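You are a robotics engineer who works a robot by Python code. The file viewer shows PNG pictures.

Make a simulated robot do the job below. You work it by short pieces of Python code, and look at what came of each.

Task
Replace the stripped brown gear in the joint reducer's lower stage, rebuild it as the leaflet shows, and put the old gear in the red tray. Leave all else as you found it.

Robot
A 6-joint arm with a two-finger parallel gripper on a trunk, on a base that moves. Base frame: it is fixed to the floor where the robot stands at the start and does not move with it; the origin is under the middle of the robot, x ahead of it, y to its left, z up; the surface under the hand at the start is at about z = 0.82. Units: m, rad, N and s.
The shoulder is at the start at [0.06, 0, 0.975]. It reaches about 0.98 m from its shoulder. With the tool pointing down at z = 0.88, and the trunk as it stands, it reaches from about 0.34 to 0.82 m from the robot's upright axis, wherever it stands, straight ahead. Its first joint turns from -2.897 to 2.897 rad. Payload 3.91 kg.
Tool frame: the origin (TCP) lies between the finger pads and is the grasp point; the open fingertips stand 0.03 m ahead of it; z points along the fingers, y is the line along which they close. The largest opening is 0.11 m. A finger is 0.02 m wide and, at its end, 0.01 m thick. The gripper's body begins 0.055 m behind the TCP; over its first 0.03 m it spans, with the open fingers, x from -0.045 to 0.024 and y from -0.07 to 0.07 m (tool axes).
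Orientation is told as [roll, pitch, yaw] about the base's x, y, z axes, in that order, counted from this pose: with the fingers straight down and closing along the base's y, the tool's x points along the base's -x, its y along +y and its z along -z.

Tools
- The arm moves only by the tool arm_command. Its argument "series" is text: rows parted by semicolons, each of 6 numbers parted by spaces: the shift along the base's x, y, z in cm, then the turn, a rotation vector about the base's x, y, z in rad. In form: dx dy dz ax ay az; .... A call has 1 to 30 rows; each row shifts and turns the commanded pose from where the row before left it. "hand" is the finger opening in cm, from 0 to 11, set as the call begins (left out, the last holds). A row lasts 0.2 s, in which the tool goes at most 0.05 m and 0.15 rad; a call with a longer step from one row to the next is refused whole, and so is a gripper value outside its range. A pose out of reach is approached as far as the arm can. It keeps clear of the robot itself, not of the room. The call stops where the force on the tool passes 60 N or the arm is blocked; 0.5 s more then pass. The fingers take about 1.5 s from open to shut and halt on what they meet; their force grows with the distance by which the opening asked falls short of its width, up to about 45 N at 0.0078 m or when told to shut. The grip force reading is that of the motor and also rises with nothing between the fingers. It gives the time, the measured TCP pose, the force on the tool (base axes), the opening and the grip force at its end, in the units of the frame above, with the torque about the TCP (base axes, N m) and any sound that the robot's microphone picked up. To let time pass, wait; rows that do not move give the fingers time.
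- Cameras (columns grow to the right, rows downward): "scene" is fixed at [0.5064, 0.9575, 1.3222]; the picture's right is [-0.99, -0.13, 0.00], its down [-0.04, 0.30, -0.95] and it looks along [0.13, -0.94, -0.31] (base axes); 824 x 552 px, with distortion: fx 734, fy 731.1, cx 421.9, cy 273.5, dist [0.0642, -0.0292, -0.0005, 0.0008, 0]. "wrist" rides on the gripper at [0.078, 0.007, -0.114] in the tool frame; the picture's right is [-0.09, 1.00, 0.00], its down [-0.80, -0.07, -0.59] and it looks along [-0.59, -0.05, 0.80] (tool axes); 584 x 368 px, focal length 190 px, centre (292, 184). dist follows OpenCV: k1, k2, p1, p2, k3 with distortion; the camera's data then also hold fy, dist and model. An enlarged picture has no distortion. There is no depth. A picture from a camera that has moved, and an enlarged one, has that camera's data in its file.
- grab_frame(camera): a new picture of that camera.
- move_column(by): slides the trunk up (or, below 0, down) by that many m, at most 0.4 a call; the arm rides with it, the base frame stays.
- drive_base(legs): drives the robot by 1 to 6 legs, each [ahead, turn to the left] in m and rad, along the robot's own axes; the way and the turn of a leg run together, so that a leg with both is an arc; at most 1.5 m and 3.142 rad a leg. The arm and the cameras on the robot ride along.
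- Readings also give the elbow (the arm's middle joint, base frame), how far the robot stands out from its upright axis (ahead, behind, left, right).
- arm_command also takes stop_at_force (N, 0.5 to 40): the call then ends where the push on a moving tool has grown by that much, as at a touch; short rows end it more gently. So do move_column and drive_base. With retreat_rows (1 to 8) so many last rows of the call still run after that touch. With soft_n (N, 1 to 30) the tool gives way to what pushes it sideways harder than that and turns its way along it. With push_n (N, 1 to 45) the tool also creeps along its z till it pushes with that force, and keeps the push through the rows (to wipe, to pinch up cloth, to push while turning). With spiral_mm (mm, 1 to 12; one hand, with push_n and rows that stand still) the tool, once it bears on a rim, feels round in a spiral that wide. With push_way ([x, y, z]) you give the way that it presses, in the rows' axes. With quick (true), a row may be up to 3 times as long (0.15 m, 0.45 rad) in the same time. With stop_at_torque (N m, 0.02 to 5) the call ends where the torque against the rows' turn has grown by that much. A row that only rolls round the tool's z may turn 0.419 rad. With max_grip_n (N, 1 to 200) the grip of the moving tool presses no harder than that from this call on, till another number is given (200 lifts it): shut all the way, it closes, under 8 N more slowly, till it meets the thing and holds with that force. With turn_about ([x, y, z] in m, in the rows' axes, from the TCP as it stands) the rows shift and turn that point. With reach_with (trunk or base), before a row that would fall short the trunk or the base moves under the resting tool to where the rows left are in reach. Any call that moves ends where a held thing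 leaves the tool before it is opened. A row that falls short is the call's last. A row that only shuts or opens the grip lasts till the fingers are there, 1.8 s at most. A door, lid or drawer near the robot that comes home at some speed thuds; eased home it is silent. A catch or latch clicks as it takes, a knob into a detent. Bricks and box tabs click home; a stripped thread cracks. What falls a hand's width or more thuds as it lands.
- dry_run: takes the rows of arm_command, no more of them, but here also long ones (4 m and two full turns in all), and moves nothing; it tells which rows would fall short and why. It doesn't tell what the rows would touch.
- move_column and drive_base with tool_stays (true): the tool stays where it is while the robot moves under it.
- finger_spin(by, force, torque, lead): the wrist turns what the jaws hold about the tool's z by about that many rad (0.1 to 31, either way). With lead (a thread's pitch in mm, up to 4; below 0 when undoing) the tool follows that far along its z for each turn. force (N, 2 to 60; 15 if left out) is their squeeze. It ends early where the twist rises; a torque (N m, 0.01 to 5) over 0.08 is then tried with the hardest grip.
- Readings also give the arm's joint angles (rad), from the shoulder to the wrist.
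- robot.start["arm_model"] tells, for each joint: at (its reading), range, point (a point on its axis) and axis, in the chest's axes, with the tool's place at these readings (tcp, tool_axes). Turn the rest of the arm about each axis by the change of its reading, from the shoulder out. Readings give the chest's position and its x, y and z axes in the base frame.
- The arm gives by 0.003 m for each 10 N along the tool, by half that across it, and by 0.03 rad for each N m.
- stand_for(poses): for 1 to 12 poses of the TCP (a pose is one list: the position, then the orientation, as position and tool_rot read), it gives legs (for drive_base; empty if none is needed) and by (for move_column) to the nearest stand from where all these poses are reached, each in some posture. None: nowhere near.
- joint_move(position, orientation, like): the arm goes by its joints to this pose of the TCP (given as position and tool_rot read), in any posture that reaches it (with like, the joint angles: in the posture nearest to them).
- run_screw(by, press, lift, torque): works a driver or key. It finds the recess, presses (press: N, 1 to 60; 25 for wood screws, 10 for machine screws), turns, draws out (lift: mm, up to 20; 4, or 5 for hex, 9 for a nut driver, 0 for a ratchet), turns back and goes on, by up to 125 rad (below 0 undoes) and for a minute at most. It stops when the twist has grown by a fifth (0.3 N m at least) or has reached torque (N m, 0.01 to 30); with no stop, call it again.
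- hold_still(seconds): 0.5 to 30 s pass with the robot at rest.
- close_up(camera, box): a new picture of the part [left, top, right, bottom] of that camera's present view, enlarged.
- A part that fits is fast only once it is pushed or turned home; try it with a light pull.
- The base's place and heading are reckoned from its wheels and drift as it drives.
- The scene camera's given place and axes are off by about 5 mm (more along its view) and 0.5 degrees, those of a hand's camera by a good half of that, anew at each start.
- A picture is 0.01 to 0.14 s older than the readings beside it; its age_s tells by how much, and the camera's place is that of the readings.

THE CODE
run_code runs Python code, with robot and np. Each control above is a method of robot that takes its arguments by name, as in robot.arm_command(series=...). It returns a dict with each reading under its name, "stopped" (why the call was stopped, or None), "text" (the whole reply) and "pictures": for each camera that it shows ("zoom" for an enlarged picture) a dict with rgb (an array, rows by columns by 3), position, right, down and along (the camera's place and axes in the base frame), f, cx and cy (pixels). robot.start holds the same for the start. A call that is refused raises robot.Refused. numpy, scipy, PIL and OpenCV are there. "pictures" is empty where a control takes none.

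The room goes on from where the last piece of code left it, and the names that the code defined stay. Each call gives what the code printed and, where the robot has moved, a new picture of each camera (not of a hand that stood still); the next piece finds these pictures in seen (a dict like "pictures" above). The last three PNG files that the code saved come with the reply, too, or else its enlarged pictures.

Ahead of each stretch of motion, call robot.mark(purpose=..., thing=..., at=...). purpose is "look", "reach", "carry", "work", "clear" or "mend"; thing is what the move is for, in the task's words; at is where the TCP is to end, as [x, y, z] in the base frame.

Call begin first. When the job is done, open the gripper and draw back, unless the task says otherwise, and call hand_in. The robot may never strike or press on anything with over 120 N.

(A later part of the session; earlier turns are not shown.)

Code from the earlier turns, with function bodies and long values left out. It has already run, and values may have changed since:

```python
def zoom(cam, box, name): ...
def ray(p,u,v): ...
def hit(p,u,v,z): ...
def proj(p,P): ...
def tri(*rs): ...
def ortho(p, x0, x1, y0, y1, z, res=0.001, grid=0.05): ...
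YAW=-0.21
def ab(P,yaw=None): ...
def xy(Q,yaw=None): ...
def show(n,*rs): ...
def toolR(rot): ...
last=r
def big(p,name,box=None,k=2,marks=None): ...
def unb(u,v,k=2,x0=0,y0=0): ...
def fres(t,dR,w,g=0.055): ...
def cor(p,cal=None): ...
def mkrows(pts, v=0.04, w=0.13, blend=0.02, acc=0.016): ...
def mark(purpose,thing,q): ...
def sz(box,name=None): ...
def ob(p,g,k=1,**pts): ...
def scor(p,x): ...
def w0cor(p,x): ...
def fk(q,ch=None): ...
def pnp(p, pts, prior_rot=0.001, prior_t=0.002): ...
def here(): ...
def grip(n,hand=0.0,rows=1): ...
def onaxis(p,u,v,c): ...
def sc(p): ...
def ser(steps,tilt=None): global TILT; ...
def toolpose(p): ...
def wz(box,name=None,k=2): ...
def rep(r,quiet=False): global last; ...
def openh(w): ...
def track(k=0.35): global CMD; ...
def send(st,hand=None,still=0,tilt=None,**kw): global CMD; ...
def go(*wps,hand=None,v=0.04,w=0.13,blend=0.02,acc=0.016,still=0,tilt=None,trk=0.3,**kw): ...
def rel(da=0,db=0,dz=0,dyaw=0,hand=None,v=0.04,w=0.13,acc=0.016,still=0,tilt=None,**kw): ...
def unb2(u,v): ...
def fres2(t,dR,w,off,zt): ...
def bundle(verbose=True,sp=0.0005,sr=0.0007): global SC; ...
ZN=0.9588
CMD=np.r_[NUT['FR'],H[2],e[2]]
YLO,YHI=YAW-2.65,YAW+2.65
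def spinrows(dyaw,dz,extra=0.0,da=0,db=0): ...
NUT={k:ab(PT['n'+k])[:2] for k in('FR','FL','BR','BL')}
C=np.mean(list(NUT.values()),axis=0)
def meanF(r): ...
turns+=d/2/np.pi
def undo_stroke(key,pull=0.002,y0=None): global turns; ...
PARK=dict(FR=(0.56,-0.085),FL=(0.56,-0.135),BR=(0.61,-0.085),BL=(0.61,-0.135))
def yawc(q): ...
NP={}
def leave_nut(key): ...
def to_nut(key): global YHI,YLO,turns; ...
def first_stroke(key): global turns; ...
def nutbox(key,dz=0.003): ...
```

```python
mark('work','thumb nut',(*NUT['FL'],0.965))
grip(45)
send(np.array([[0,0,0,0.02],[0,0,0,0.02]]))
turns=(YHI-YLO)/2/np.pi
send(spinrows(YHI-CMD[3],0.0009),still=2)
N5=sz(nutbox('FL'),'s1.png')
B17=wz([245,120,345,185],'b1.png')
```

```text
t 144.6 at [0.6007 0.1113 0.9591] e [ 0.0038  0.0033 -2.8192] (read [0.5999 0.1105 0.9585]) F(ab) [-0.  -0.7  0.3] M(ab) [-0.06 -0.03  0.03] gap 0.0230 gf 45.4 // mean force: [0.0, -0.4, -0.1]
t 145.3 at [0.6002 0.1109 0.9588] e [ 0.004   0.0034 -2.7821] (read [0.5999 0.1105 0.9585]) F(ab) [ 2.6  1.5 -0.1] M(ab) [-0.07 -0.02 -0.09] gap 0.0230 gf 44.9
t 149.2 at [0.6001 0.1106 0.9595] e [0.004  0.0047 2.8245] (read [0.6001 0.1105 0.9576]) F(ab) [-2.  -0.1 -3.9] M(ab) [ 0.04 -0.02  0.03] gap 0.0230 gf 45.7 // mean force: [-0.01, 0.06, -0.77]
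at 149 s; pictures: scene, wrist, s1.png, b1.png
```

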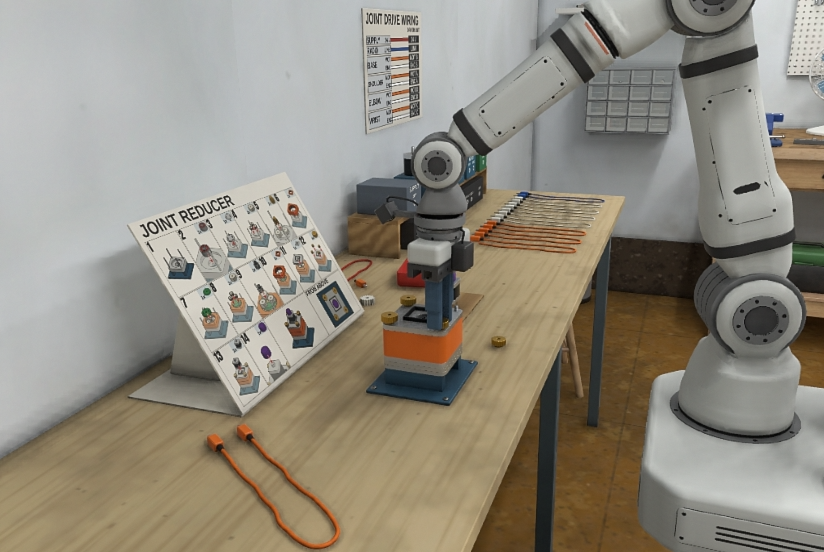

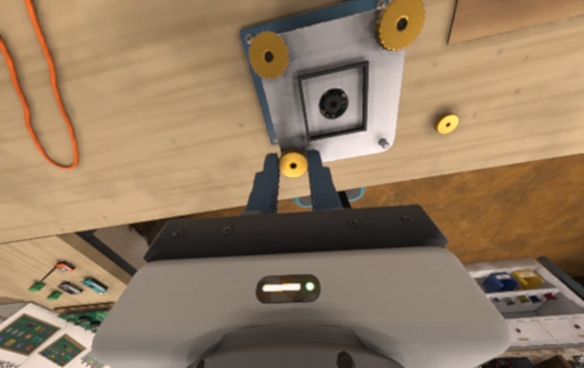

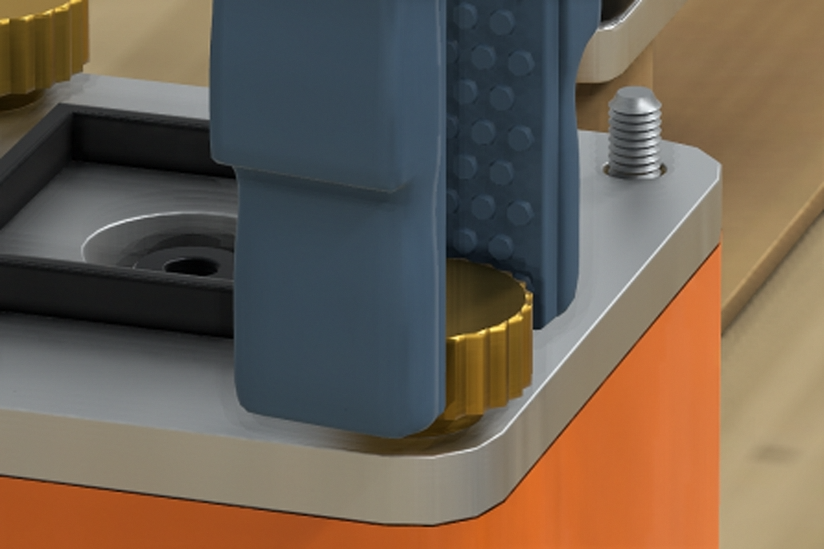

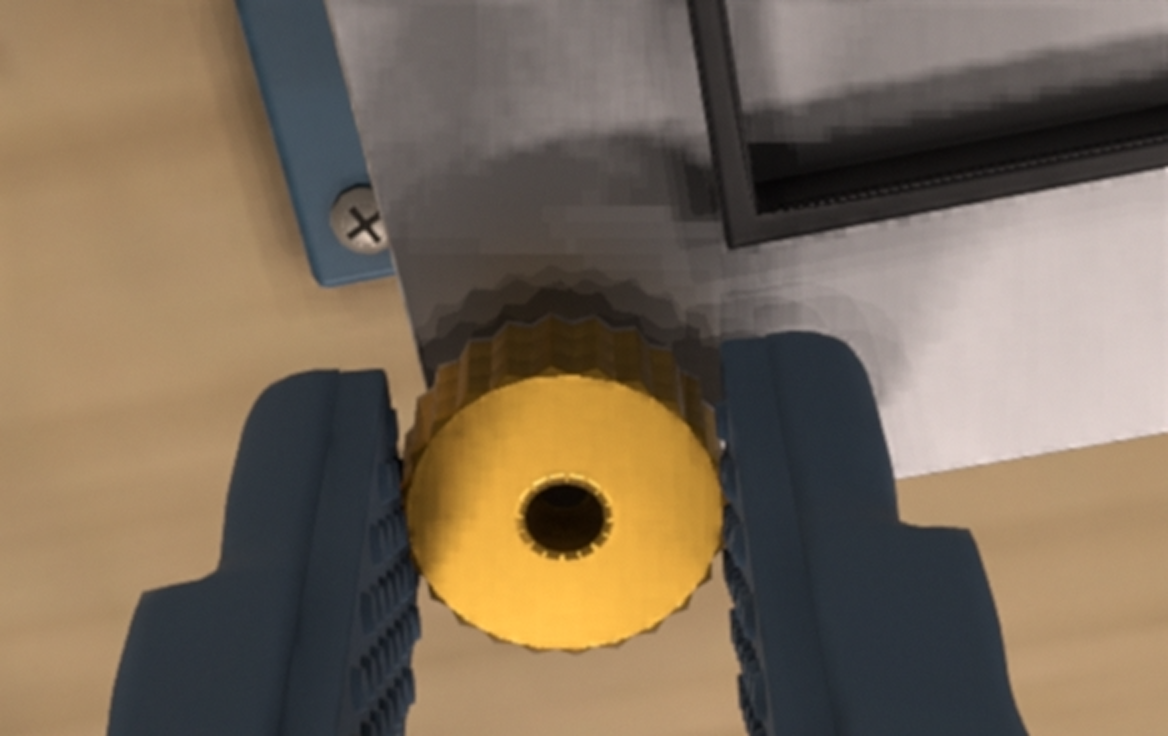

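```python
def run_off(key):
    for i in range(7):
        lastone=turns+(YHI-YLO)/2/np.pi>4.2
        f,ex=undo_stroke(key,pull=0.0025 if lastone else 0.0)
        if lastone and f>-2.0 and ex>1.2: return True
        if turns>5.5: return False
print(run_off('FL'))
N5=sz(nutbox('FL'),'s1.png')
```

```text
t 153.8 at [0.6001 0.1105 0.9605] e [-0.0018  0.0016 -2.8137] (read [0.6001 0.1096 0.9593]) F(ab) [ 0.2 -0.3  0.4] M(ab) [-0.01 -0.02 -0.01] gap 0.0325 gf 0.0
t 155.2 at [0.6001 0.111  0.9594] e [-0.0013  0.0095 -2.8117] (read [0.5999 0.1096 0.9591]) F(ab) [0.1 0.7 1.2] M(ab) [-0.    0.01  0.02] gap 0.0237 gf 21.2 // mean force: [0.08, 0.25, -0.26]
t 158.9 at [0.5993 0.1108 0.9609] e [0.0042 0.0068 2.8294] (read [0.5991 0.1098 0.9592]) F(ab) [-0.1 -3.7  0.1] M(ab) [-0.02 -0.02 -0.02] gap 0.0236 gf 25.9 // mean force: [-0.41, -3.25, -0.53]
== turns 1.80 Fz -0.53 extra rise 0.59
t 163.0 at [0.6004 0.1111 0.9612] e [-0.0011  0.0022 -2.8163] (read [0.5991 0.1098 0.9593]) F(ab) [-0.5 -0.1 -0.9] M(ab) [ 0.02  0.   -0.04] gap 0.0317 gf 0.0
t 164.5 at [0.6    0.111  0.9616] e [-0.0007  0.0012 -2.8167] (read [0.6004 0.1099 0.9613]) F(ab) [0.3 0.1 3.1] M(ab) [-0.    0.07  0.  ] gap 0.0234 gf 21.9 // mean force: [-0.11, -0.2, 0.51]
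t 168.2 at [0.6002 0.1111 0.9624] e [0.0038 0.005  2.8244] (read [0.5992 0.1099 0.9611]) F(ab) [-0.3 -0.6  4.4] M(ab) [-0.01  0.02  0.  ] gap 0.0234 gf 21.8 // mean force: [-0.3, -0.05, 2.67]
== turns 2.69 Fz 2.67 extra rise -0.10
t 172.1 at [0.5992 0.1109 0.9599] e [-0.0022  0.0012 -2.8176] (read [0.5994 0.1096 0.9589]) F(ab) [ 0.5 -0.1  0.2] M(ab) [-0.    0.01 -0.04] gap 0.0325 gf 0.0
t 173.0 at [0.5993 0.111  0.9598] e [-0.0021  0.001  -2.8193] (read [0.5995 0.1096 0.9587]) F(ab) [-0.8  0.5  1.5] M(ab) [-0.03  0.    0.01] gap 0.0236 gf 21.5 // mean force: [0.14, -0.11, 0.27]
t 177.2 at [0.5995 0.1106 0.9612] e [0.0008 0.0012 2.8255] (read [0.6    0.1114 0.9602]) F(ab) [-2.3  0.3 -3.9] M(ab) [-0.02 -0.01 -0.01] gap 0.0236 gf 21.4 // mean force: [-0.51, -0.09, -0.67]
== turns 3.59 Fz -0.67 extra rise 0.50
t 181.3 at [0.5998 0.1112 0.9622] e [-0.0014  0.0033 -2.8189] (read [0.5997 0.1102 0.9608]) F(ab) [-1.  -0.1  0.3] M(ab) [ 0.01  0.04 -0.03] gap 0.0325 gf 0.1
t 182.8 at [0.6    0.1107 0.9631] e [-0.0019  0.0032 -2.8183] (read [0.5997 0.1103 0.9616]) F(ab) [ 0.8 -0.2  3.4] M(ab) [ 0.    0.03 -0.02] gap 0.0239 gf 22.0 // mean force: [-0.18, -0.26, 0.62]
t 186.5 at [0.5999 0.1107 0.9663] e [-0.0023  0.0082  2.8239] (read [0.6002 0.1098 0.966 ]) F(ab) [-0.9 -0.3 -0.4] M(ab) [ 0.02 -0.01  0.  ] gap 0.0239 gf 21.6 // mean force: [-0.05, 0.14, -0.2]
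== turns 4.49 Fz -0.2 extra rise 2.38
True
at 187 s; pictures: scene, wrist, s1.png
```

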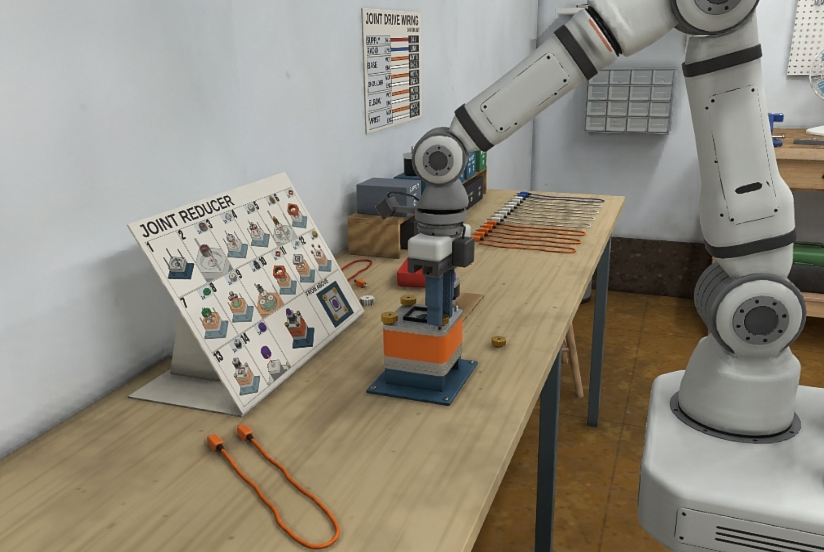

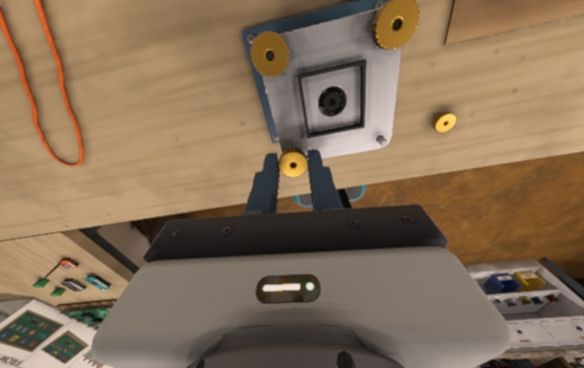

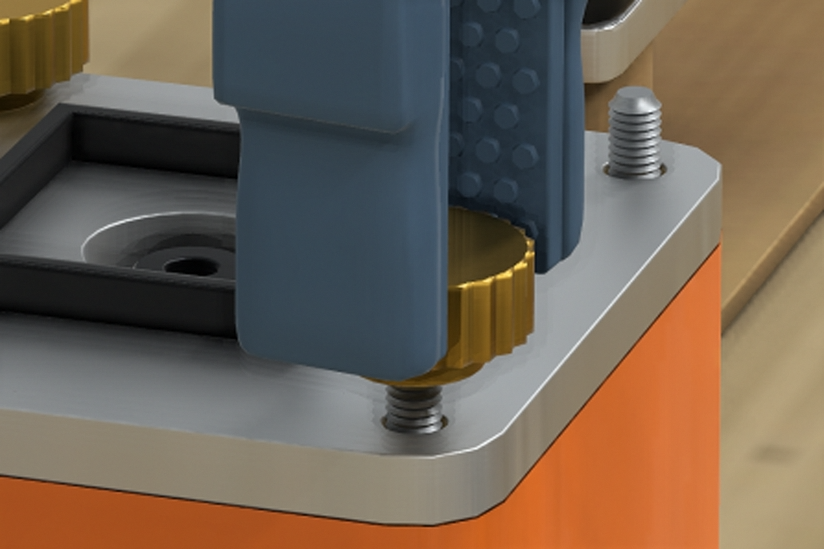

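```python
def park_nut(key):
    q=PARK[key];p=CMD.copy()
    H,e=here()
    mark('carry','thumb nut',(*q,0.857))
    rel(dz=0.008,v=0.005)
    assert 0.02<last['finger_gap']<0.026
    go((p[0],p[1],0.988,p[3]-0.15),(*q,0.975,YAW+0.65),(*q,0.865,YAW),blend=0.035,w=0.148,v=0.045)
    r=rel(dz=-0.014,v=0.002,stop_at_force=3)
park_nut('FL')
print(last['stopped'])
if last['stopped']:
    leave_nut('FL')
    to_nut('BR')
B17=wz([245,120,345,185],'b1.png')
```

```text
t 187.3 at [0.5993 0.11   0.9739] e [-0.0026  0.0101  2.8222] (read [0.599  0.1094 0.9727]) F(ab) [ 0.8 -0.2  0. ] M(ab) [-0.01 -0.   -0.01] gap 0.0239 gf 21.3
t 192.3 at [ 0.5594 -0.1344  0.8675] e [-0.005   0.0058 -0.21  ] (read [ 0.5587 -0.1355  0.8657]) F(ab) [-0.9  0.  -0.6] M(ab) [0.   0.   0.01] gap 0.0239 gf 21.9
t 194.2 at [ 0.5602 -0.134   0.8574] e [-0.0058  0.0049 -0.2094] (read [ 0.5584 -0.1338  0.8561]) F(ab) [ 0.  -1.1  0.6] M(ab) [ 0.02 -0.01 -0.01] gap 0.0239 gf 22.3 STOP: stopped in row 7: the force on the tool changed by as much as was asked; the commanded pose now lies on the ro
stopped in row 7: the force on the tool changed by as much as was asked; the commanded pose now lies on the row's line, as far along as the tool got
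t 194.8 at [ 0.5608 -0.1352  0.8574] e [ 0.0032  0.008  -0.2076] (read [ 0.5603 -0.1355  0.8562]) F(ab) [ 0.3 -0.3 -0.5] M(ab) [0.03 0.01 0.01] gap 0.0360 gf 0.0 // mean force: [-0.23, 0.29, 0.22]
t 199.6 at [0.6784 0.0325 0.9697] e [-0.0007  0.0014 -3.0157] (read [0.6776 0.0315 0.9698]) F(ab) [-1.3  0.1  0. ] M(ab) [-0.   -0.03  0.  ] gap 0.0360 gf 0.2
t 200.5 at [0.6786 0.0319 0.9597] e [-0.0003  0.0028 -3.0053] (read [0.6773 0.0312 0.958 ]) F(ab) [-0.2 -0.  -0.3] M(ab) [-0.01 -0.01  0.02] gap 0.0360 gf 0.0
at 200 s; pictures: scene, wrist, b1.png
```

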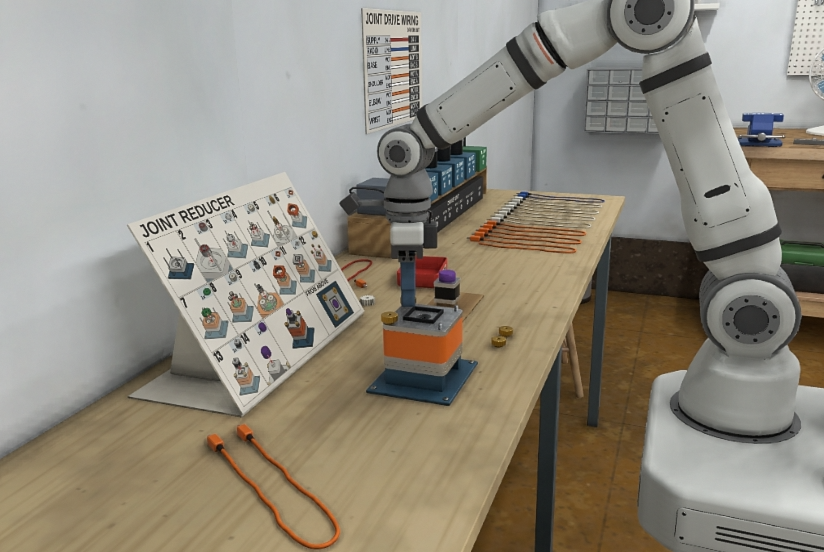

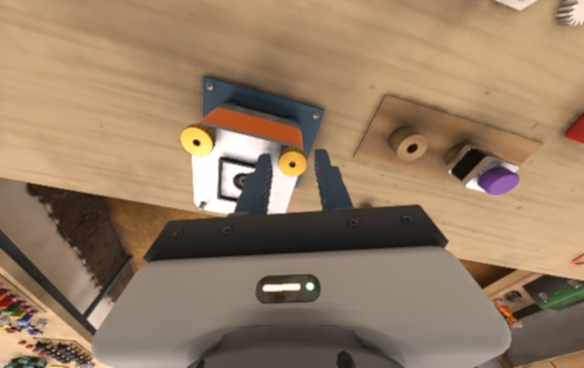

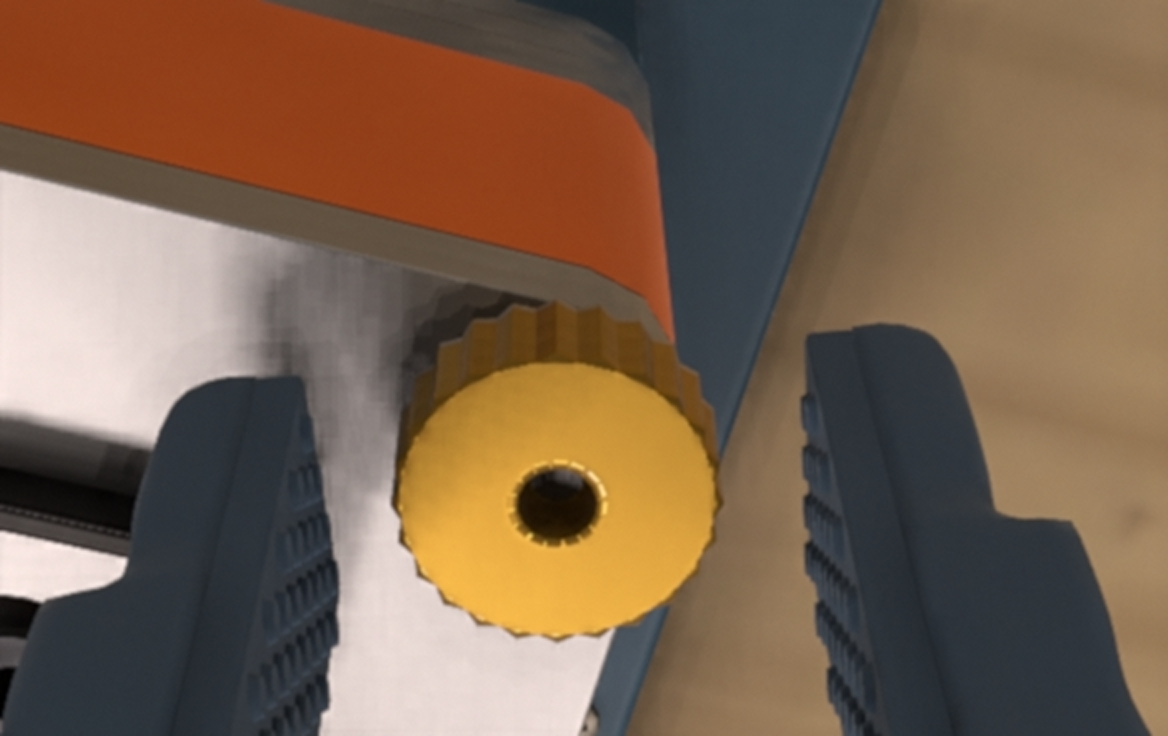

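```python
GV1=wz([520,0,584,60],'b2.png')
first_stroke('BR')
ok=run_off('BR');print(ok)
N5=sz(nutbox('BR'),'s1.png')
```

```text
t 201.8 at [0.6778 0.033  0.959 ] e [-0.001   0.0017 -3.0046] (read [0.6772 0.0317 0.9576]) F(ab) [-1.3  0.3 -0.3] M(ab) [-0.07 -0.01  0.  ] gap 0.0232 gf 45.1 // mean force: [-0.64, 0.43, 0.06]
t 205.7 at [0.6777 0.0332 0.9602] e [0.0001 0.0032 2.6333] (read [0.6774 0.0326 0.9593]) F(ab) [-1.9 -0.7 -1. ] M(ab) [ 0.04 -0.    0.02] gap 0.0232 gf 44.8 // mean force: [-1.92, 0.96, -0.46]
t 209.6 at [0.6784 0.0322 0.9611] e [-0.0038  0.0017 -3.0129] (read [0.6795 0.0312 0.9599]) F(ab) [-0.8  0.1 -0.1] M(ab) [-0.    0.01  0.  ] gap 0.0321 gf 0.1
t 210.5 at [0.6787 0.0327 0.9609] e [-0.0017  0.0005 -3.0087] (read [0.6784 0.0322 0.9602]) F(ab) [-0.5  2.5 -0.1] M(ab) [ 0.08 -0.02 -0.05] gap 0.0239 gf 22.2 // mean force: [-0.27, 1.79, 0.11]
t 214.2 at [0.6791 0.0328 0.9619] e [0.0015 0.002  2.633 ] (read [0.6786 0.0321 0.9618]) F(ab) [ 0.4  1.2 -2. ] M(ab) [-0.01  0.02  0.05] gap 0.0239 gf 21.6 // mean force: [-0.79, 0.72, -1.11]
== turns 1.80 Fz -1.11 extra rise 0.03
t 218.8 at [0.6781 0.0329 0.9603] e [ 0.0031  0.0012 -3.0072] (read [0.6789 0.0332 0.96  ]) F(ab) [-0.1  0.2 -0.4] M(ab) [-0.    0.02 -0.01] gap 0.0319 gf 0.1
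t 220.2 at [0.6774 0.0333 0.9601] e [ 0.0032  0.008  -3.0056] (read [0.6778 0.032  0.9596]) F(ab) [-0.3 -0.3  0.1] M(ab) [-0.    0.06  0.03] gap 0.0238 gf 22.5 // mean force: [-0.39, 0.38, -0.1]
t 223.9 at [0.678  0.0326 0.9616] e [-0.0004  0.0026  2.6377] (read [0.6781 0.033  0.9596]) F(ab) [-1.6  3.1 -2.9] M(ab) [ 0.04  0.06 -0.02] gap 0.0238 gf 22.0 // mean force: [-0.87, 3.3, -2.47]
== turns 2.69 Fz -2.47 extra rise 0.69
t 228.5 at [0.6793 0.0321 0.962 ] e [-0.0002  0.0038 -3.0125] (read [0.6791 0.0323 0.9611]) F(ab) [-0.1 -0.8 -0.4] M(ab) [ 0.01  0.   -0.01] gap 0.0318 gf 0.0
t 229.4 at [0.6796 0.033  0.961 ] e [ 0.0002  0.0058 -3.0132] (read [0.6787 0.0317 0.9602]) F(ab) [1.5 1.5 0.6] M(ab) [0.01 0.02 0.01] gap 0.0237 gf 21.6 // mean force: [0.84, 0.68, 0.18]
t 233.1 at [0.6779 0.0327 0.9626] e [-0.0019  0.0009  2.6388] (read [0.6777 0.033  0.961 ]) F(ab) [-2.   3.2 -0.2] M(ab) [ 0.06  0.02 -0.03] gap 0.0233 gf 26.9 // mean force: [-0.68, 2.41, -0.41]
== turns 3.59 Fz -0.41 extra rise 0.70
t 237.2 at [0.6793 0.0329 0.9622] e [ 0.0051  0.0056 -3.0076] (read [0.6789 0.0312 0.9607]) F(ab) [-0.  -0.4  0.5] M(ab) [-0.02 -0.02  0.  ] gap 0.0324 gf 0.1
t 238.1 at [0.6782 0.0323 0.9619] e [ 0.0029  0.0041 -3.009 ] (read [0.6781 0.0331 0.9606]) F(ab) [-1.   3.1 -0.6] M(ab) [-0.02 -0.06  0.07] gap 0.0235 gf 21.5 // mean force: [-0.57, 1.5, -0.05]
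t 242.2 at [0.6782 0.0328 0.9654] e [-0.0002  0.0019  2.6302] (read [0.6796 0.0325 0.9655]) F(ab) [-0.6  0.2 -0.9] M(ab) [-0.01  0.04  0.01] gap 0.0237 gf 26.4 // mean force: [-0.32, 0.35, -0.08]
== turns 4.49 Fz -0.08 extra rise 2.55
True
at 242 s; pictures: scene, wrist, b2.png, s1.png
```

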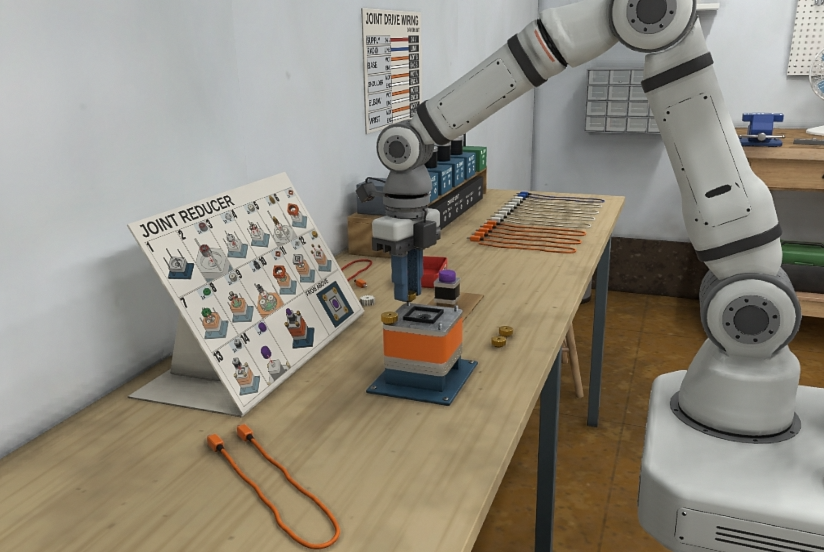

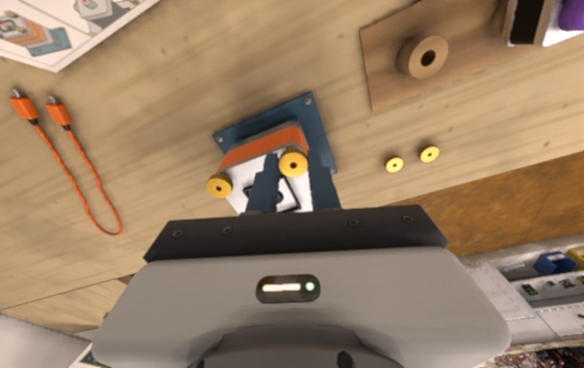

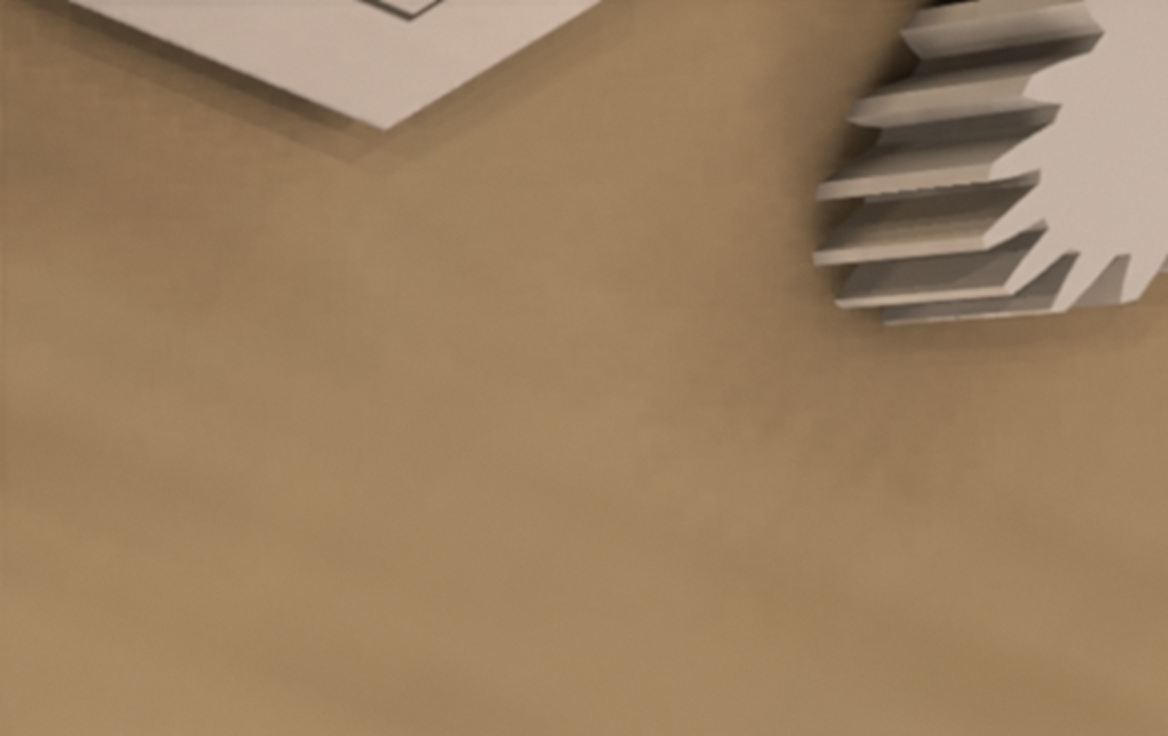

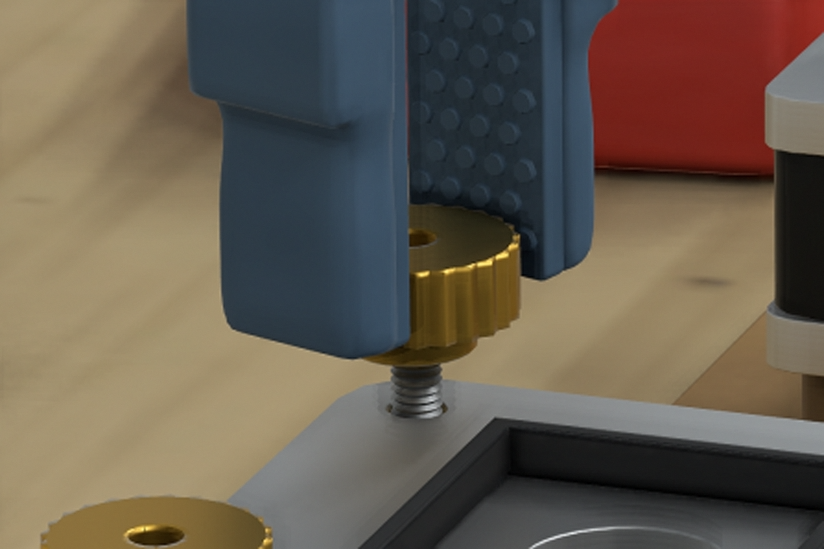

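```python
park_nut('BR')
assert last['stopped']
leave_nut('BR')
to_nut('BL')
B17=wz([245,120,345,185],'b1.png')
```

```text
t 243.1 at [0.6785 0.0322 0.974 ] e [-0.0007  0.0033  2.6292] (read [0.6774 0.0321 0.9727]) F(ab) [-0.5  0.4 -0.8] M(ab) [0.02 0.01 0.01] gap 0.0237 gf 26.6
t 247.8 at [ 0.61   -0.0851  0.8662] e [-0.0012  0.0085 -0.2043] (read [ 0.6092 -0.0847  0.8664]) F(ab) [ 1.   0.1 -0.8] M(ab) [-0.02 -0.    0.03] gap 0.0237 gf 26.7
t 249.8 at [ 0.6104 -0.0859  0.8568] e [-0.0011  0.0063 -0.2121] (read [ 0.6103 -0.0871  0.8553]) F(ab) [ 0.4 -0.5  0.7] M(ab) [-0.02  0.01  0.02] gap 0.0237 gf 27.0 STOP: stopped in row 7: the force on the tool changed by as much as was asked; the commanded pose now lies on the ro
t 250.4 at [ 0.6103 -0.0859  0.8562] e [-0.0008  0.0075 -0.2121] (read [ 0.6104 -0.0871  0.8551]) F(ab) [ 0.2 -0.2 -0.5] M(ab) [0.04 0.02 0.03] gap 0.0354 gf 0.1 // mean force: [0.49, -0.09, 0.58]
t 255.0 at [0.6779 0.11   0.9704] e [ 0.0033  0.0046 -2.8527] (read [0.6776 0.109  0.9672]) F(ab) [ 0.5  1.  -0.3] M(ab) [-0.01 -0.   -0.01] gap 0.0354 gf 0.1
t 255.8 at [0.6783 0.1104 0.9577] e [ 0.0033  0.0025 -2.8506] (read [0.6804 0.1101 0.9585]) F(ab) [0.5 0.5 0.3] M(ab) [0.01 0.01 0.  ] gap 0.0354 gf 0.1
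at 256 s; pictures: scene, wrist, b1.png
```

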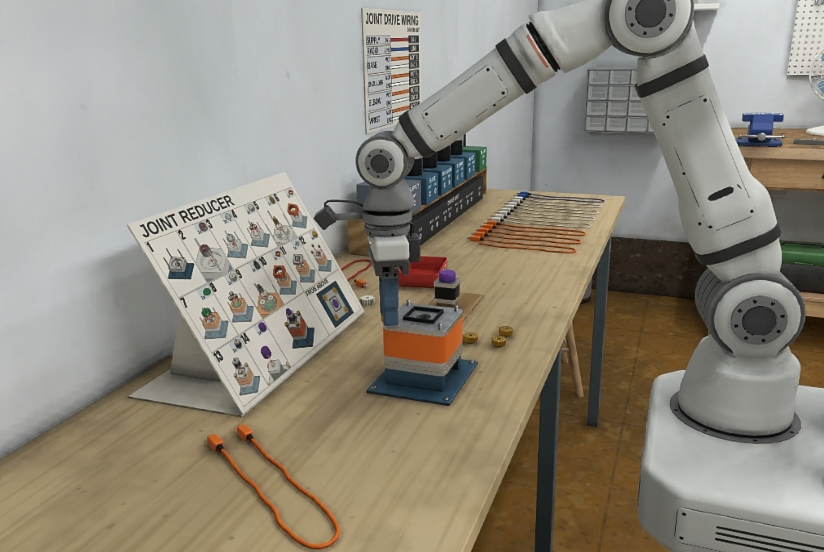

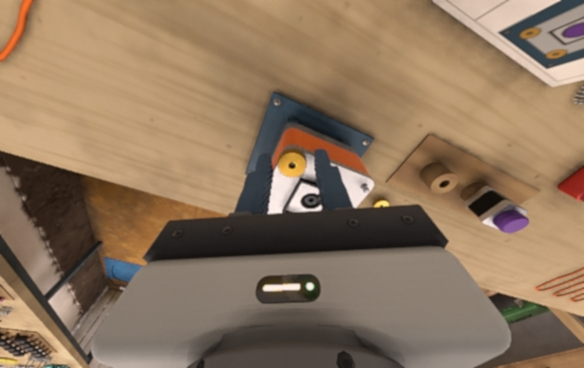

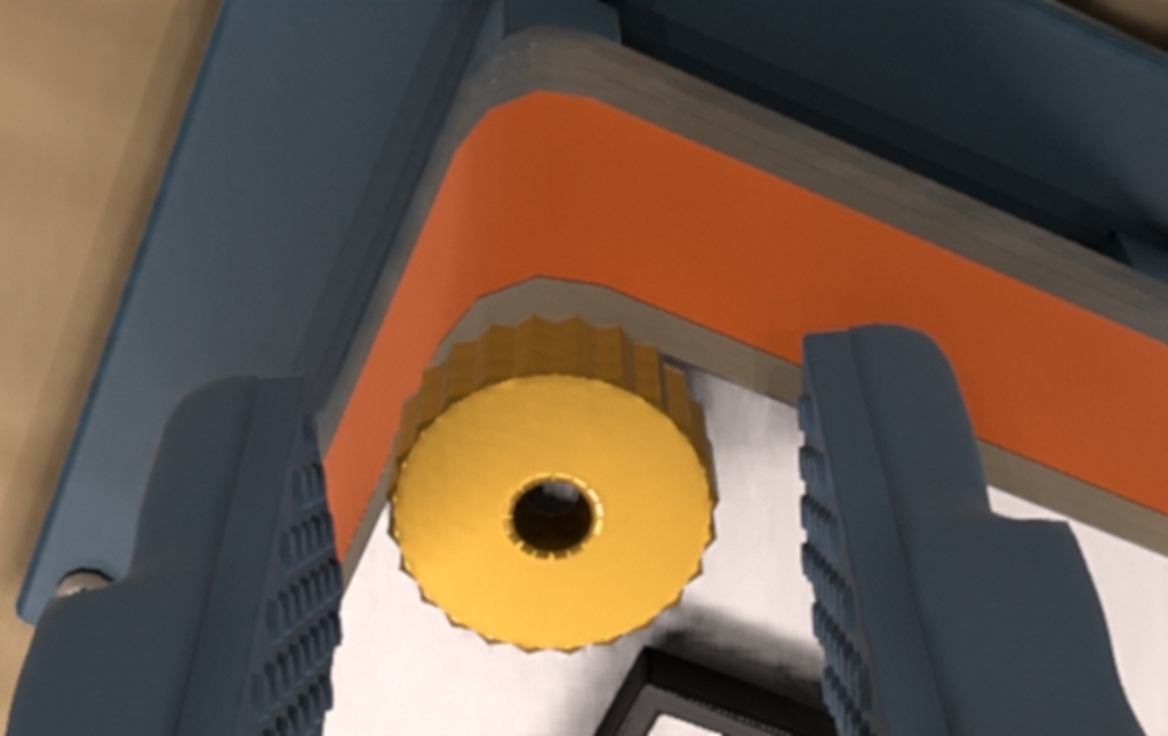

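```python
send(np.array([[0,0.0004,0.001,0]]),hand=0.030)
first_stroke('BL')
ok=run_off('BL');print(ok)
N5=sz(nutbox('BL'),'s1.png')
```

```text
t 256.4 at [0.6793 0.1103 0.9591] e [ 0.0029  0.0017 -2.8504] (read [0.6801 0.1088 0.9585]) F(ab) [-1.   0.3 -0.3] M(ab) [0.02 0.   0.01] gap 0.0305 gf 0.0
t 257.2 at [0.6788 0.1117 0.9597] e [ 0.0005  0.0036 -2.8506] (read [0.6791 0.1104 0.9593]) F(ab) [-0.7  1.7 -0.3] M(ab) [-0.    0.01 -0.04] gap 0.0228 gf 44.2 // mean force: [-0.45, 1.48, -0.45]
t 261.1 at [0.6793 0.1107 0.9615] e [0.0006 0.0056 2.7967] (read [0.6784 0.1099 0.9608]) F(ab) [-1.7 -3.2  0. ] M(ab) [0.   0.03 0.02] gap 0.0228 gf 45.0 // mean force: [-2.26, -2.33, 0.25]
t 265.0 at [0.6795 0.1107 0.9584] e [-0.0032  0.0059 -2.8501] (read [0.6808 0.1097 0.9577]) F(ab) [ 0.1  0.  -0.1] M(ab) [-0.02 -0.01 -0.03] gap 0.0319 gf 0.1
t 266.1 at [0.6794 0.1121 0.9587] e [ 0.0015  0.0085 -2.8481] (read [0.6807 0.1102 0.9577]) F(ab) [3.1 2.4 1.1] M(ab) [-0.05 -0.07  0.04] gap 0.0240 gf 22.0 // mean force: [1.06, 0.36, 0.29]
t 269.7 at [0.6783 0.1107 0.9604] e [0.0024 0.005  2.7954] (read [0.6787 0.1098 0.9588]) F(ab) [-2.8 -1.8 -0.2] M(ab) [-0.04  0.08  0.  ] gap 0.0233 gf 24.9 // mean force: [-2.71, -0.17, -0.61]
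== turns 1.80 Fz -0.61 extra rise 0.76
t 273.6 at [0.6792 0.1108 0.9603] e [-0.0017  0.0025 -2.8481] (read [0.6792 0.1104 0.9587]) F(ab) [-0.1 -0.3 -0.4] M(ab) [ 0.02 -0.01 -0.02] gap 0.0323 gf 0.0
t 274.6 at [0.6789 0.1111 0.9602] e [-0.0034  0.0016 -2.8486] (read [0.6789 0.1108 0.9584]) F(ab) [-2.1  3.6  0.7] M(ab) [-0.03 -0.03 -0.02] gap 0.0237 gf 21.6 // mean force: [-0.61, 1.05, 0.13]
t 278.3 at [0.6787 0.1105 0.9603] e [0.0055 0.0072 2.7935] (read [0.6794 0.1091 0.9583]) F(ab) [ 0.7 -3.7  0.8] M(ab) [ 0.03  0.01 -0.03] gap 0.0234 gf 26.3 // mean force: [0.67, -2.23, 0.89]
== turns 2.69 Fz 0.89 extra rise -0.80
t 282.6 at [0.6795 0.1107 0.9594] e [-0.0013  0.0051 -2.8514] (read [0.6801 0.1111 0.9603]) F(ab) [-0.3 -0.8 -0.7] M(ab) [-0.01  0.01  0.03] gap 0.0328 gf 0.1
t 283.9 at [0.6793 0.1111 0.9591] e [-0.0016  0.0046 -2.8476] (read [0.68   0.1113 0.9602]) F(ab) [-1.  -0.4  0.7] M(ab) [-0.05 -0.03 -0.05] gap 0.0235 gf 22.2 // mean force: [-0.65, 0.14, -0.01]
t 287.6 at [0.6792 0.1104 0.9607] e [0.0013 0.0043 2.7951] (read [0.6799 0.1095 0.9603]) F(ab) [ 3.3 -0.6 -2.8] M(ab) [-0.12 -0.08 -0.03] gap 0.0235 gf 22.1 // mean force: [1.84, -1.34, -2.78]
== turns 3.59 Fz -2.78 extra rise 0.63
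t 292.9 at [0.6782 0.1103 0.961 ] e [ 0.0004  0.0039 -2.8464] (read [0.6782 0.1109 0.9598]) F(ab) [-0.  -0.4  0.2] M(ab) [ 0.02 -0.02 -0.01] gap 0.0316 gf 0.1
t 293.9 at [0.6778 0.111  0.9615] e [ 0.0005  0.0031 -2.8456] (read [0.6785 0.1112 0.9612]) F(ab) [0.1 0.9 0.6] M(ab) [-0.01 -0.02  0.  ] gap 0.0240 gf 21.9 // mean force: [0.0, -0.15, 0.2]
t 297.5 at [0.6783 0.1107 0.9635] e [-0.0022  0.0015  2.7904] (read [0.6785 0.111  0.9629]) F(ab) [ 0.6 -0.8  1.3] M(ab) [-0.01 -0.    0.02] gap 0.0240 gf 22.1 // mean force: [-0.54, 0.12, -0.53]
== turns 4.49 Fz -0.53 extra rise 1.15
t 301.4 at [0.6782 0.1118 0.9615] e [-0.0027  0.0017 -2.8493] (read [0.6787 0.1102 0.9609]) F(ab) [ 0.1 -0.6  0.9] M(ab) [-0.01 -0.01  0.  ] gap 0.0319 gf 0.1
t 302.9 at [0.6791 0.1115 0.9624] e [-0.0019  0.0021 -2.8501] (read [0.6792 0.1101 0.9613]) F(ab) [-0.8  0.  -0.4] M(ab) [-0.01  0.01  0.  ] gap 0.0231 gf 26.6 // mean force: [-0.05, -0.04, 0.15]
t 306.6 at [0.6785 0.1106 0.9649] e [0.0001 0.0057 2.7916] (read [0.678  0.1095 0.9658]) F(ab) [-0.5  0.3 -1.1] M(ab) [ 0.02  0.01 -0.02] gap 0.0231 gf 26.2 // mean force: [-0.38, 0.2, -0.61]
== turns 5.39 Fz -0.61 extra rise 1.59
True
at 307 s; pictures: scene, wrist, s1.png
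```

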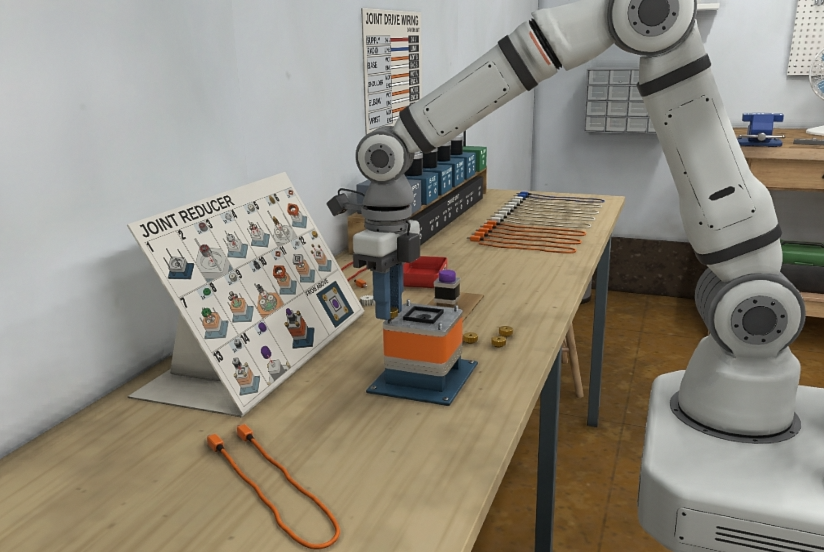

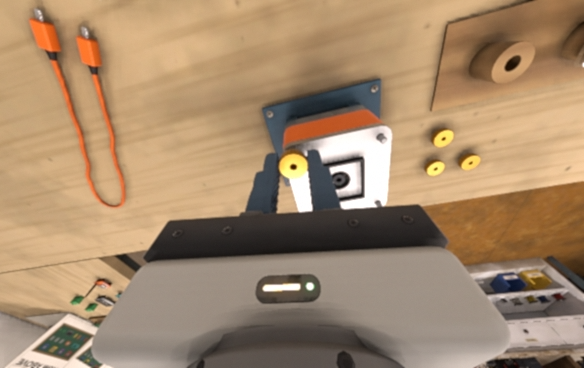

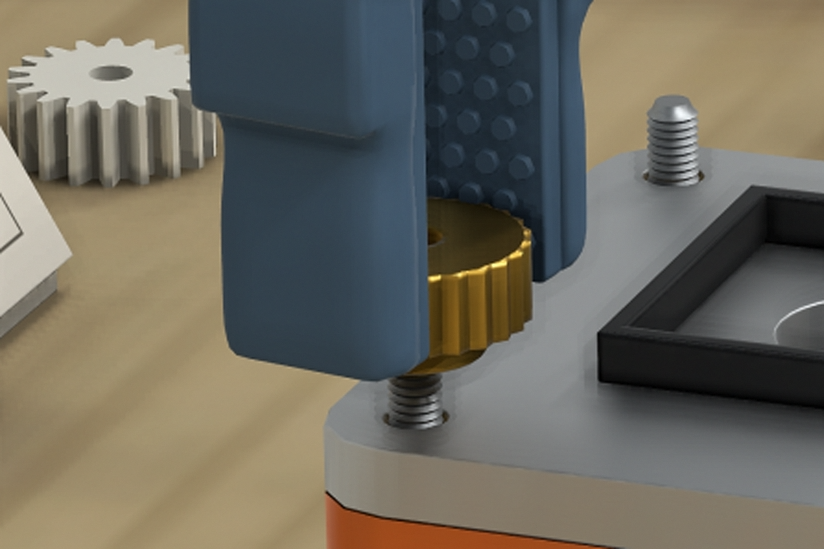

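```python
park_nut('BL')
assert last['stopped']
leave_nut('BL')
S11=sz([378,292,470,380],'s1.png')
```

```text
t 307.5 at [0.6787 0.1107 0.9748] e [-0.0005  0.0048  2.7906] (read [0.6787 0.1097 0.9738]) F(ab) [ 0.6  0.1 -1.3] M(ab) [0.03 0.03 0.01] gap 0.0231 gf 26.6
t 312.5 at [ 0.6109 -0.1352  0.8673] e [ 0.0001  0.006  -0.2082] (read [ 0.6113 -0.1372  0.8649]) F(ab) [ 0.5 -0.2 -0.6] M(ab) [0.   0.   0.03] gap 0.0231 gf 26.1
t 314.4 at [ 0.6108 -0.1353  0.8561] e [ 0.0009  0.0054 -0.207 ] (read [ 0.6115 -0.1355  0.8541]) F(ab) [-0.1 -0.   0.8] M(ab) [-0.01 -0.   -0.01] gap 0.0231 gf 26.6 STOP: stopped in row 7: the force on the tool changed by as much as was asked; the commanded pose now lies on the ro
t 315.0 at [ 0.6108 -0.1353  0.856 ] e [ 0.0009  0.0055 -0.207 ] (read [ 0.6116 -0.1355  0.8538]) F(ab) [ 0.4 -0.3 -0.2] M(ab) [ 0.03  0.02 -0.03] gap 0.0363 gf 0.1 // mean force: [-0.26, 0.03, 0.59]
at 315 s; pictures: scene, wrist, s1.png
```

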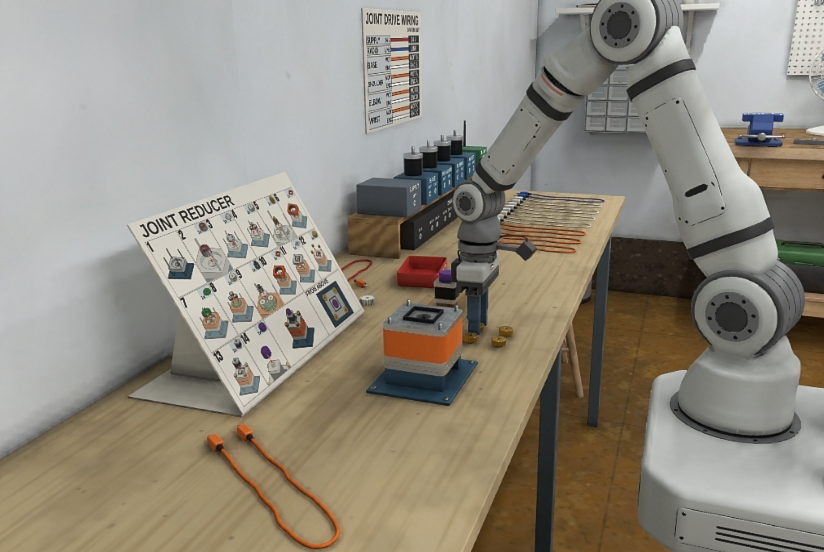

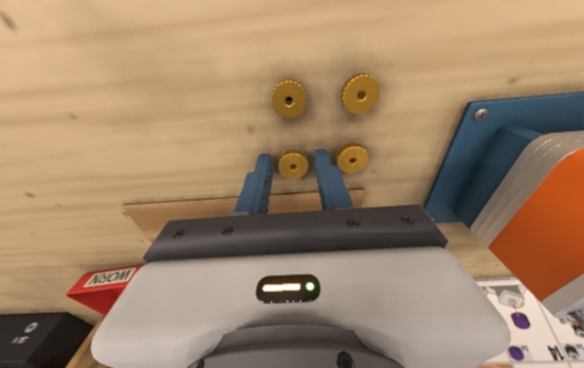

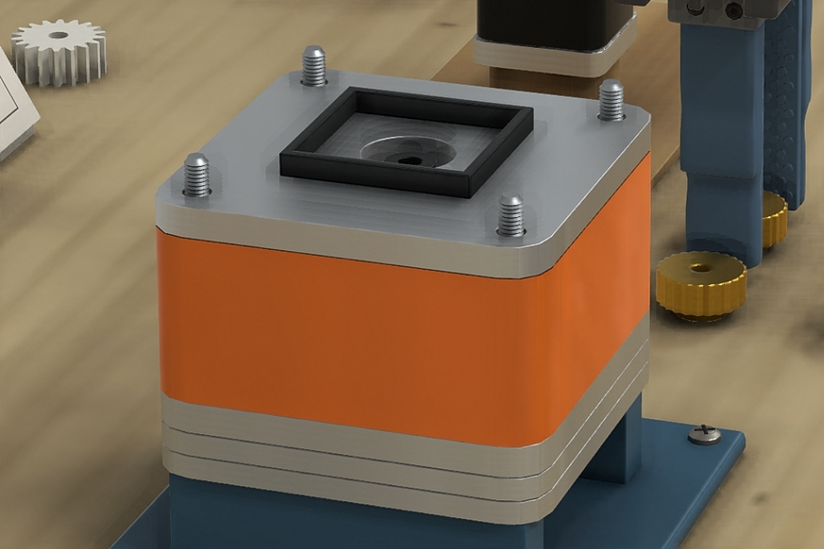

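```python
def onb(p,u,v,b):
    o,d=ray(p,u,v);o=ab(o);d=ab(d);return o+d*(b-o[1])/d[1]
p=sc(S11)
for k,(u,v) in dict(BL=(196,191),FL=(511,232),FR=(611,117),BR=(314,81)).items(): print(k,onaxis(p,u,v,NUT[k]))
for k,(u,v) in dict(BL=(196,155),FL=(511,196),FR=(611,81),BR=(314,47)).items(): print(k,'tip',onaxis(p,u,v,NUT[k]))
col=S11['rgb'][:,350].astype(int)
print([(v,tuple(col[v])) for v in range(1,548) if np.abs(col[v]-col[v-1]).sum()>25])
e=ab(hit(p,350,227,0.922));print(e,e[1]-C[1])
for v in (227,257,424,456,478,499): print(v,onb(p,350,v,e[1]))
for q in [(279,154),(468,175),(533,107),(352,87)]: print(ab(hit(p,*q,0.9273))-np.r_[C,0])
```

```text
BL [0.6786 0.1109 0.9217]
FL [0.6001 0.1108 0.9213]
FR [0.6    0.0327 0.9216]
BR [0.6783 0.0325 0.9218]
BL tip [0.6784 0.1108 0.9308]
FL tip [0.6001 0.1108 0.9303]
FR tip [0.6    0.0327 0.931 ]
BR tip [0.6781 0.0324 0.9309]
[(86, (np.int64(76), np.int64(78), np.int64(78))), (87, (np.int64(42), np.int64(43), np.int64(44))), (88, (np.int64(51), np.int64(52), np.int64(53))), (94, (np.int64(45), np.int64(47), np.int64(46))), (95, (np.int64(32), np.int64(33), np.int64(33))), (96, (np.int64(22), np.int64(23), np.int64(23))), (117, (np.int64(43), np.int64(43), np.int64(43))), (118, (np.int64(59), np.int64(59), np.int64(59))), (158, (np.int64(59), np.int64(60), np.int64(61))), (159, (np.int64(46), np.int64(48), np.int64(48))), (163, (np.int64(21), np.int64(22), np.int64(22))), (183, (np.int64(0), np.int64(0), np.int64(0))), (184, (np.int64(24), np.int64(25), np.int64(26))), (185, (np.int64(46), np.int64(47), np.int64(47))), (206, (np.int64(93), np.int64(96), np.int64(97))), (258, (np.int64(121), np.int64(102), np.int64(85))), (259, (np.int64(91), np.int64(50), np.int64(25))), (260, (np.int64(135), np.int64(68), np.int64(30))), (261, (np.int64(166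), np.int64(83), np.int64(36))), (425, (np.int64(136), np.int64(82), np.int64(52))), (426, (np.int64(127), np.int64(99), np.int64(81))), (427, (np.int64(127), np.int64(116), np.int64(103))), (455, (np.int64(105), np.int64(100), np.int64(90))), (456, (np.int64(63), np.int64(61), np.int64(52))), (457, (np.int64(98), np.int64(95), np.int64(86))), (458, (np.int64(123), np.int64(118), np.int64(107))), (478, (np.int64(104), np.int64(100), np.int64(90))), (479, (np.int64(60), np.int64(57), np.int64(51))), (480, (np.int64(87), np.int64(85), np.int64(79))), (481, (np.int64(117), np.int64(113), np.int64(105))), (502, (np.int64(36), np.int64(39), np.int64(38))), (503, (np.int64(22), np.int64(30), np.int64(34))), (504, (np.int64(28), np.int64(40), np.int64(45)))]
[0.6359 0.1212 0.922 ] 0.04949472549815449
227 [0.6359 0.1212 0.922 ]
257 [0.636  0.1212 0.9145]
424 [0.6365 0.1212 0.8721]
456 [0.6366 0.1212 0.8638]
478 [0.6367 0.1212 0.8581]
499 [0.6368 0.1212 0.8527]
[0.0239 0.0239 0.9273]
[-0.0232  0.0226  0.9273]
[-0.0237 -0.0252  0.9273]
[ 0.0232 -0.0245  0.9273]
at 315 s; pictures: none, as the robot has not moved
```

```python
NUTS_IMG=wz([255,60,400,190])
mark('reach','cover',(*C,0.946))
p=CMD.copy()
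go((p[0],p[1],0.90,YAW),v=0.04,trk=0)
go((p[0],p[1]+0.03,0.99,YAW),(*C,0.99,YAW),(*C,0.968,YAW),hand=0.11,blend=0.04,trk=0.5)
B18=wz([205,50,380,200],'b1.png')
```

```text
t 316.0 at [ 0.61   -0.1351  0.9003] e [-0.0001  0.0051 -0.2075] (read [ 0.6101 -0.1356  0.8992]) F(ab) [-0.4  0.   0.3] M(ab) [0.01 0.03 0.04] gap 0.0363 gf 0.0
t 318.3 at [0.639  0.0706 0.9695] e [-0.0027  0.0052 -0.2063] (read [0.6399 0.0701 0.9687]) F(ab) [-0.5  0.1  0.3] M(ab) [ 0.01 -0.01 -0.01] gap 0.1101 gf 0.0
at 318 s; pictures: scene, wrist, b1.png
```

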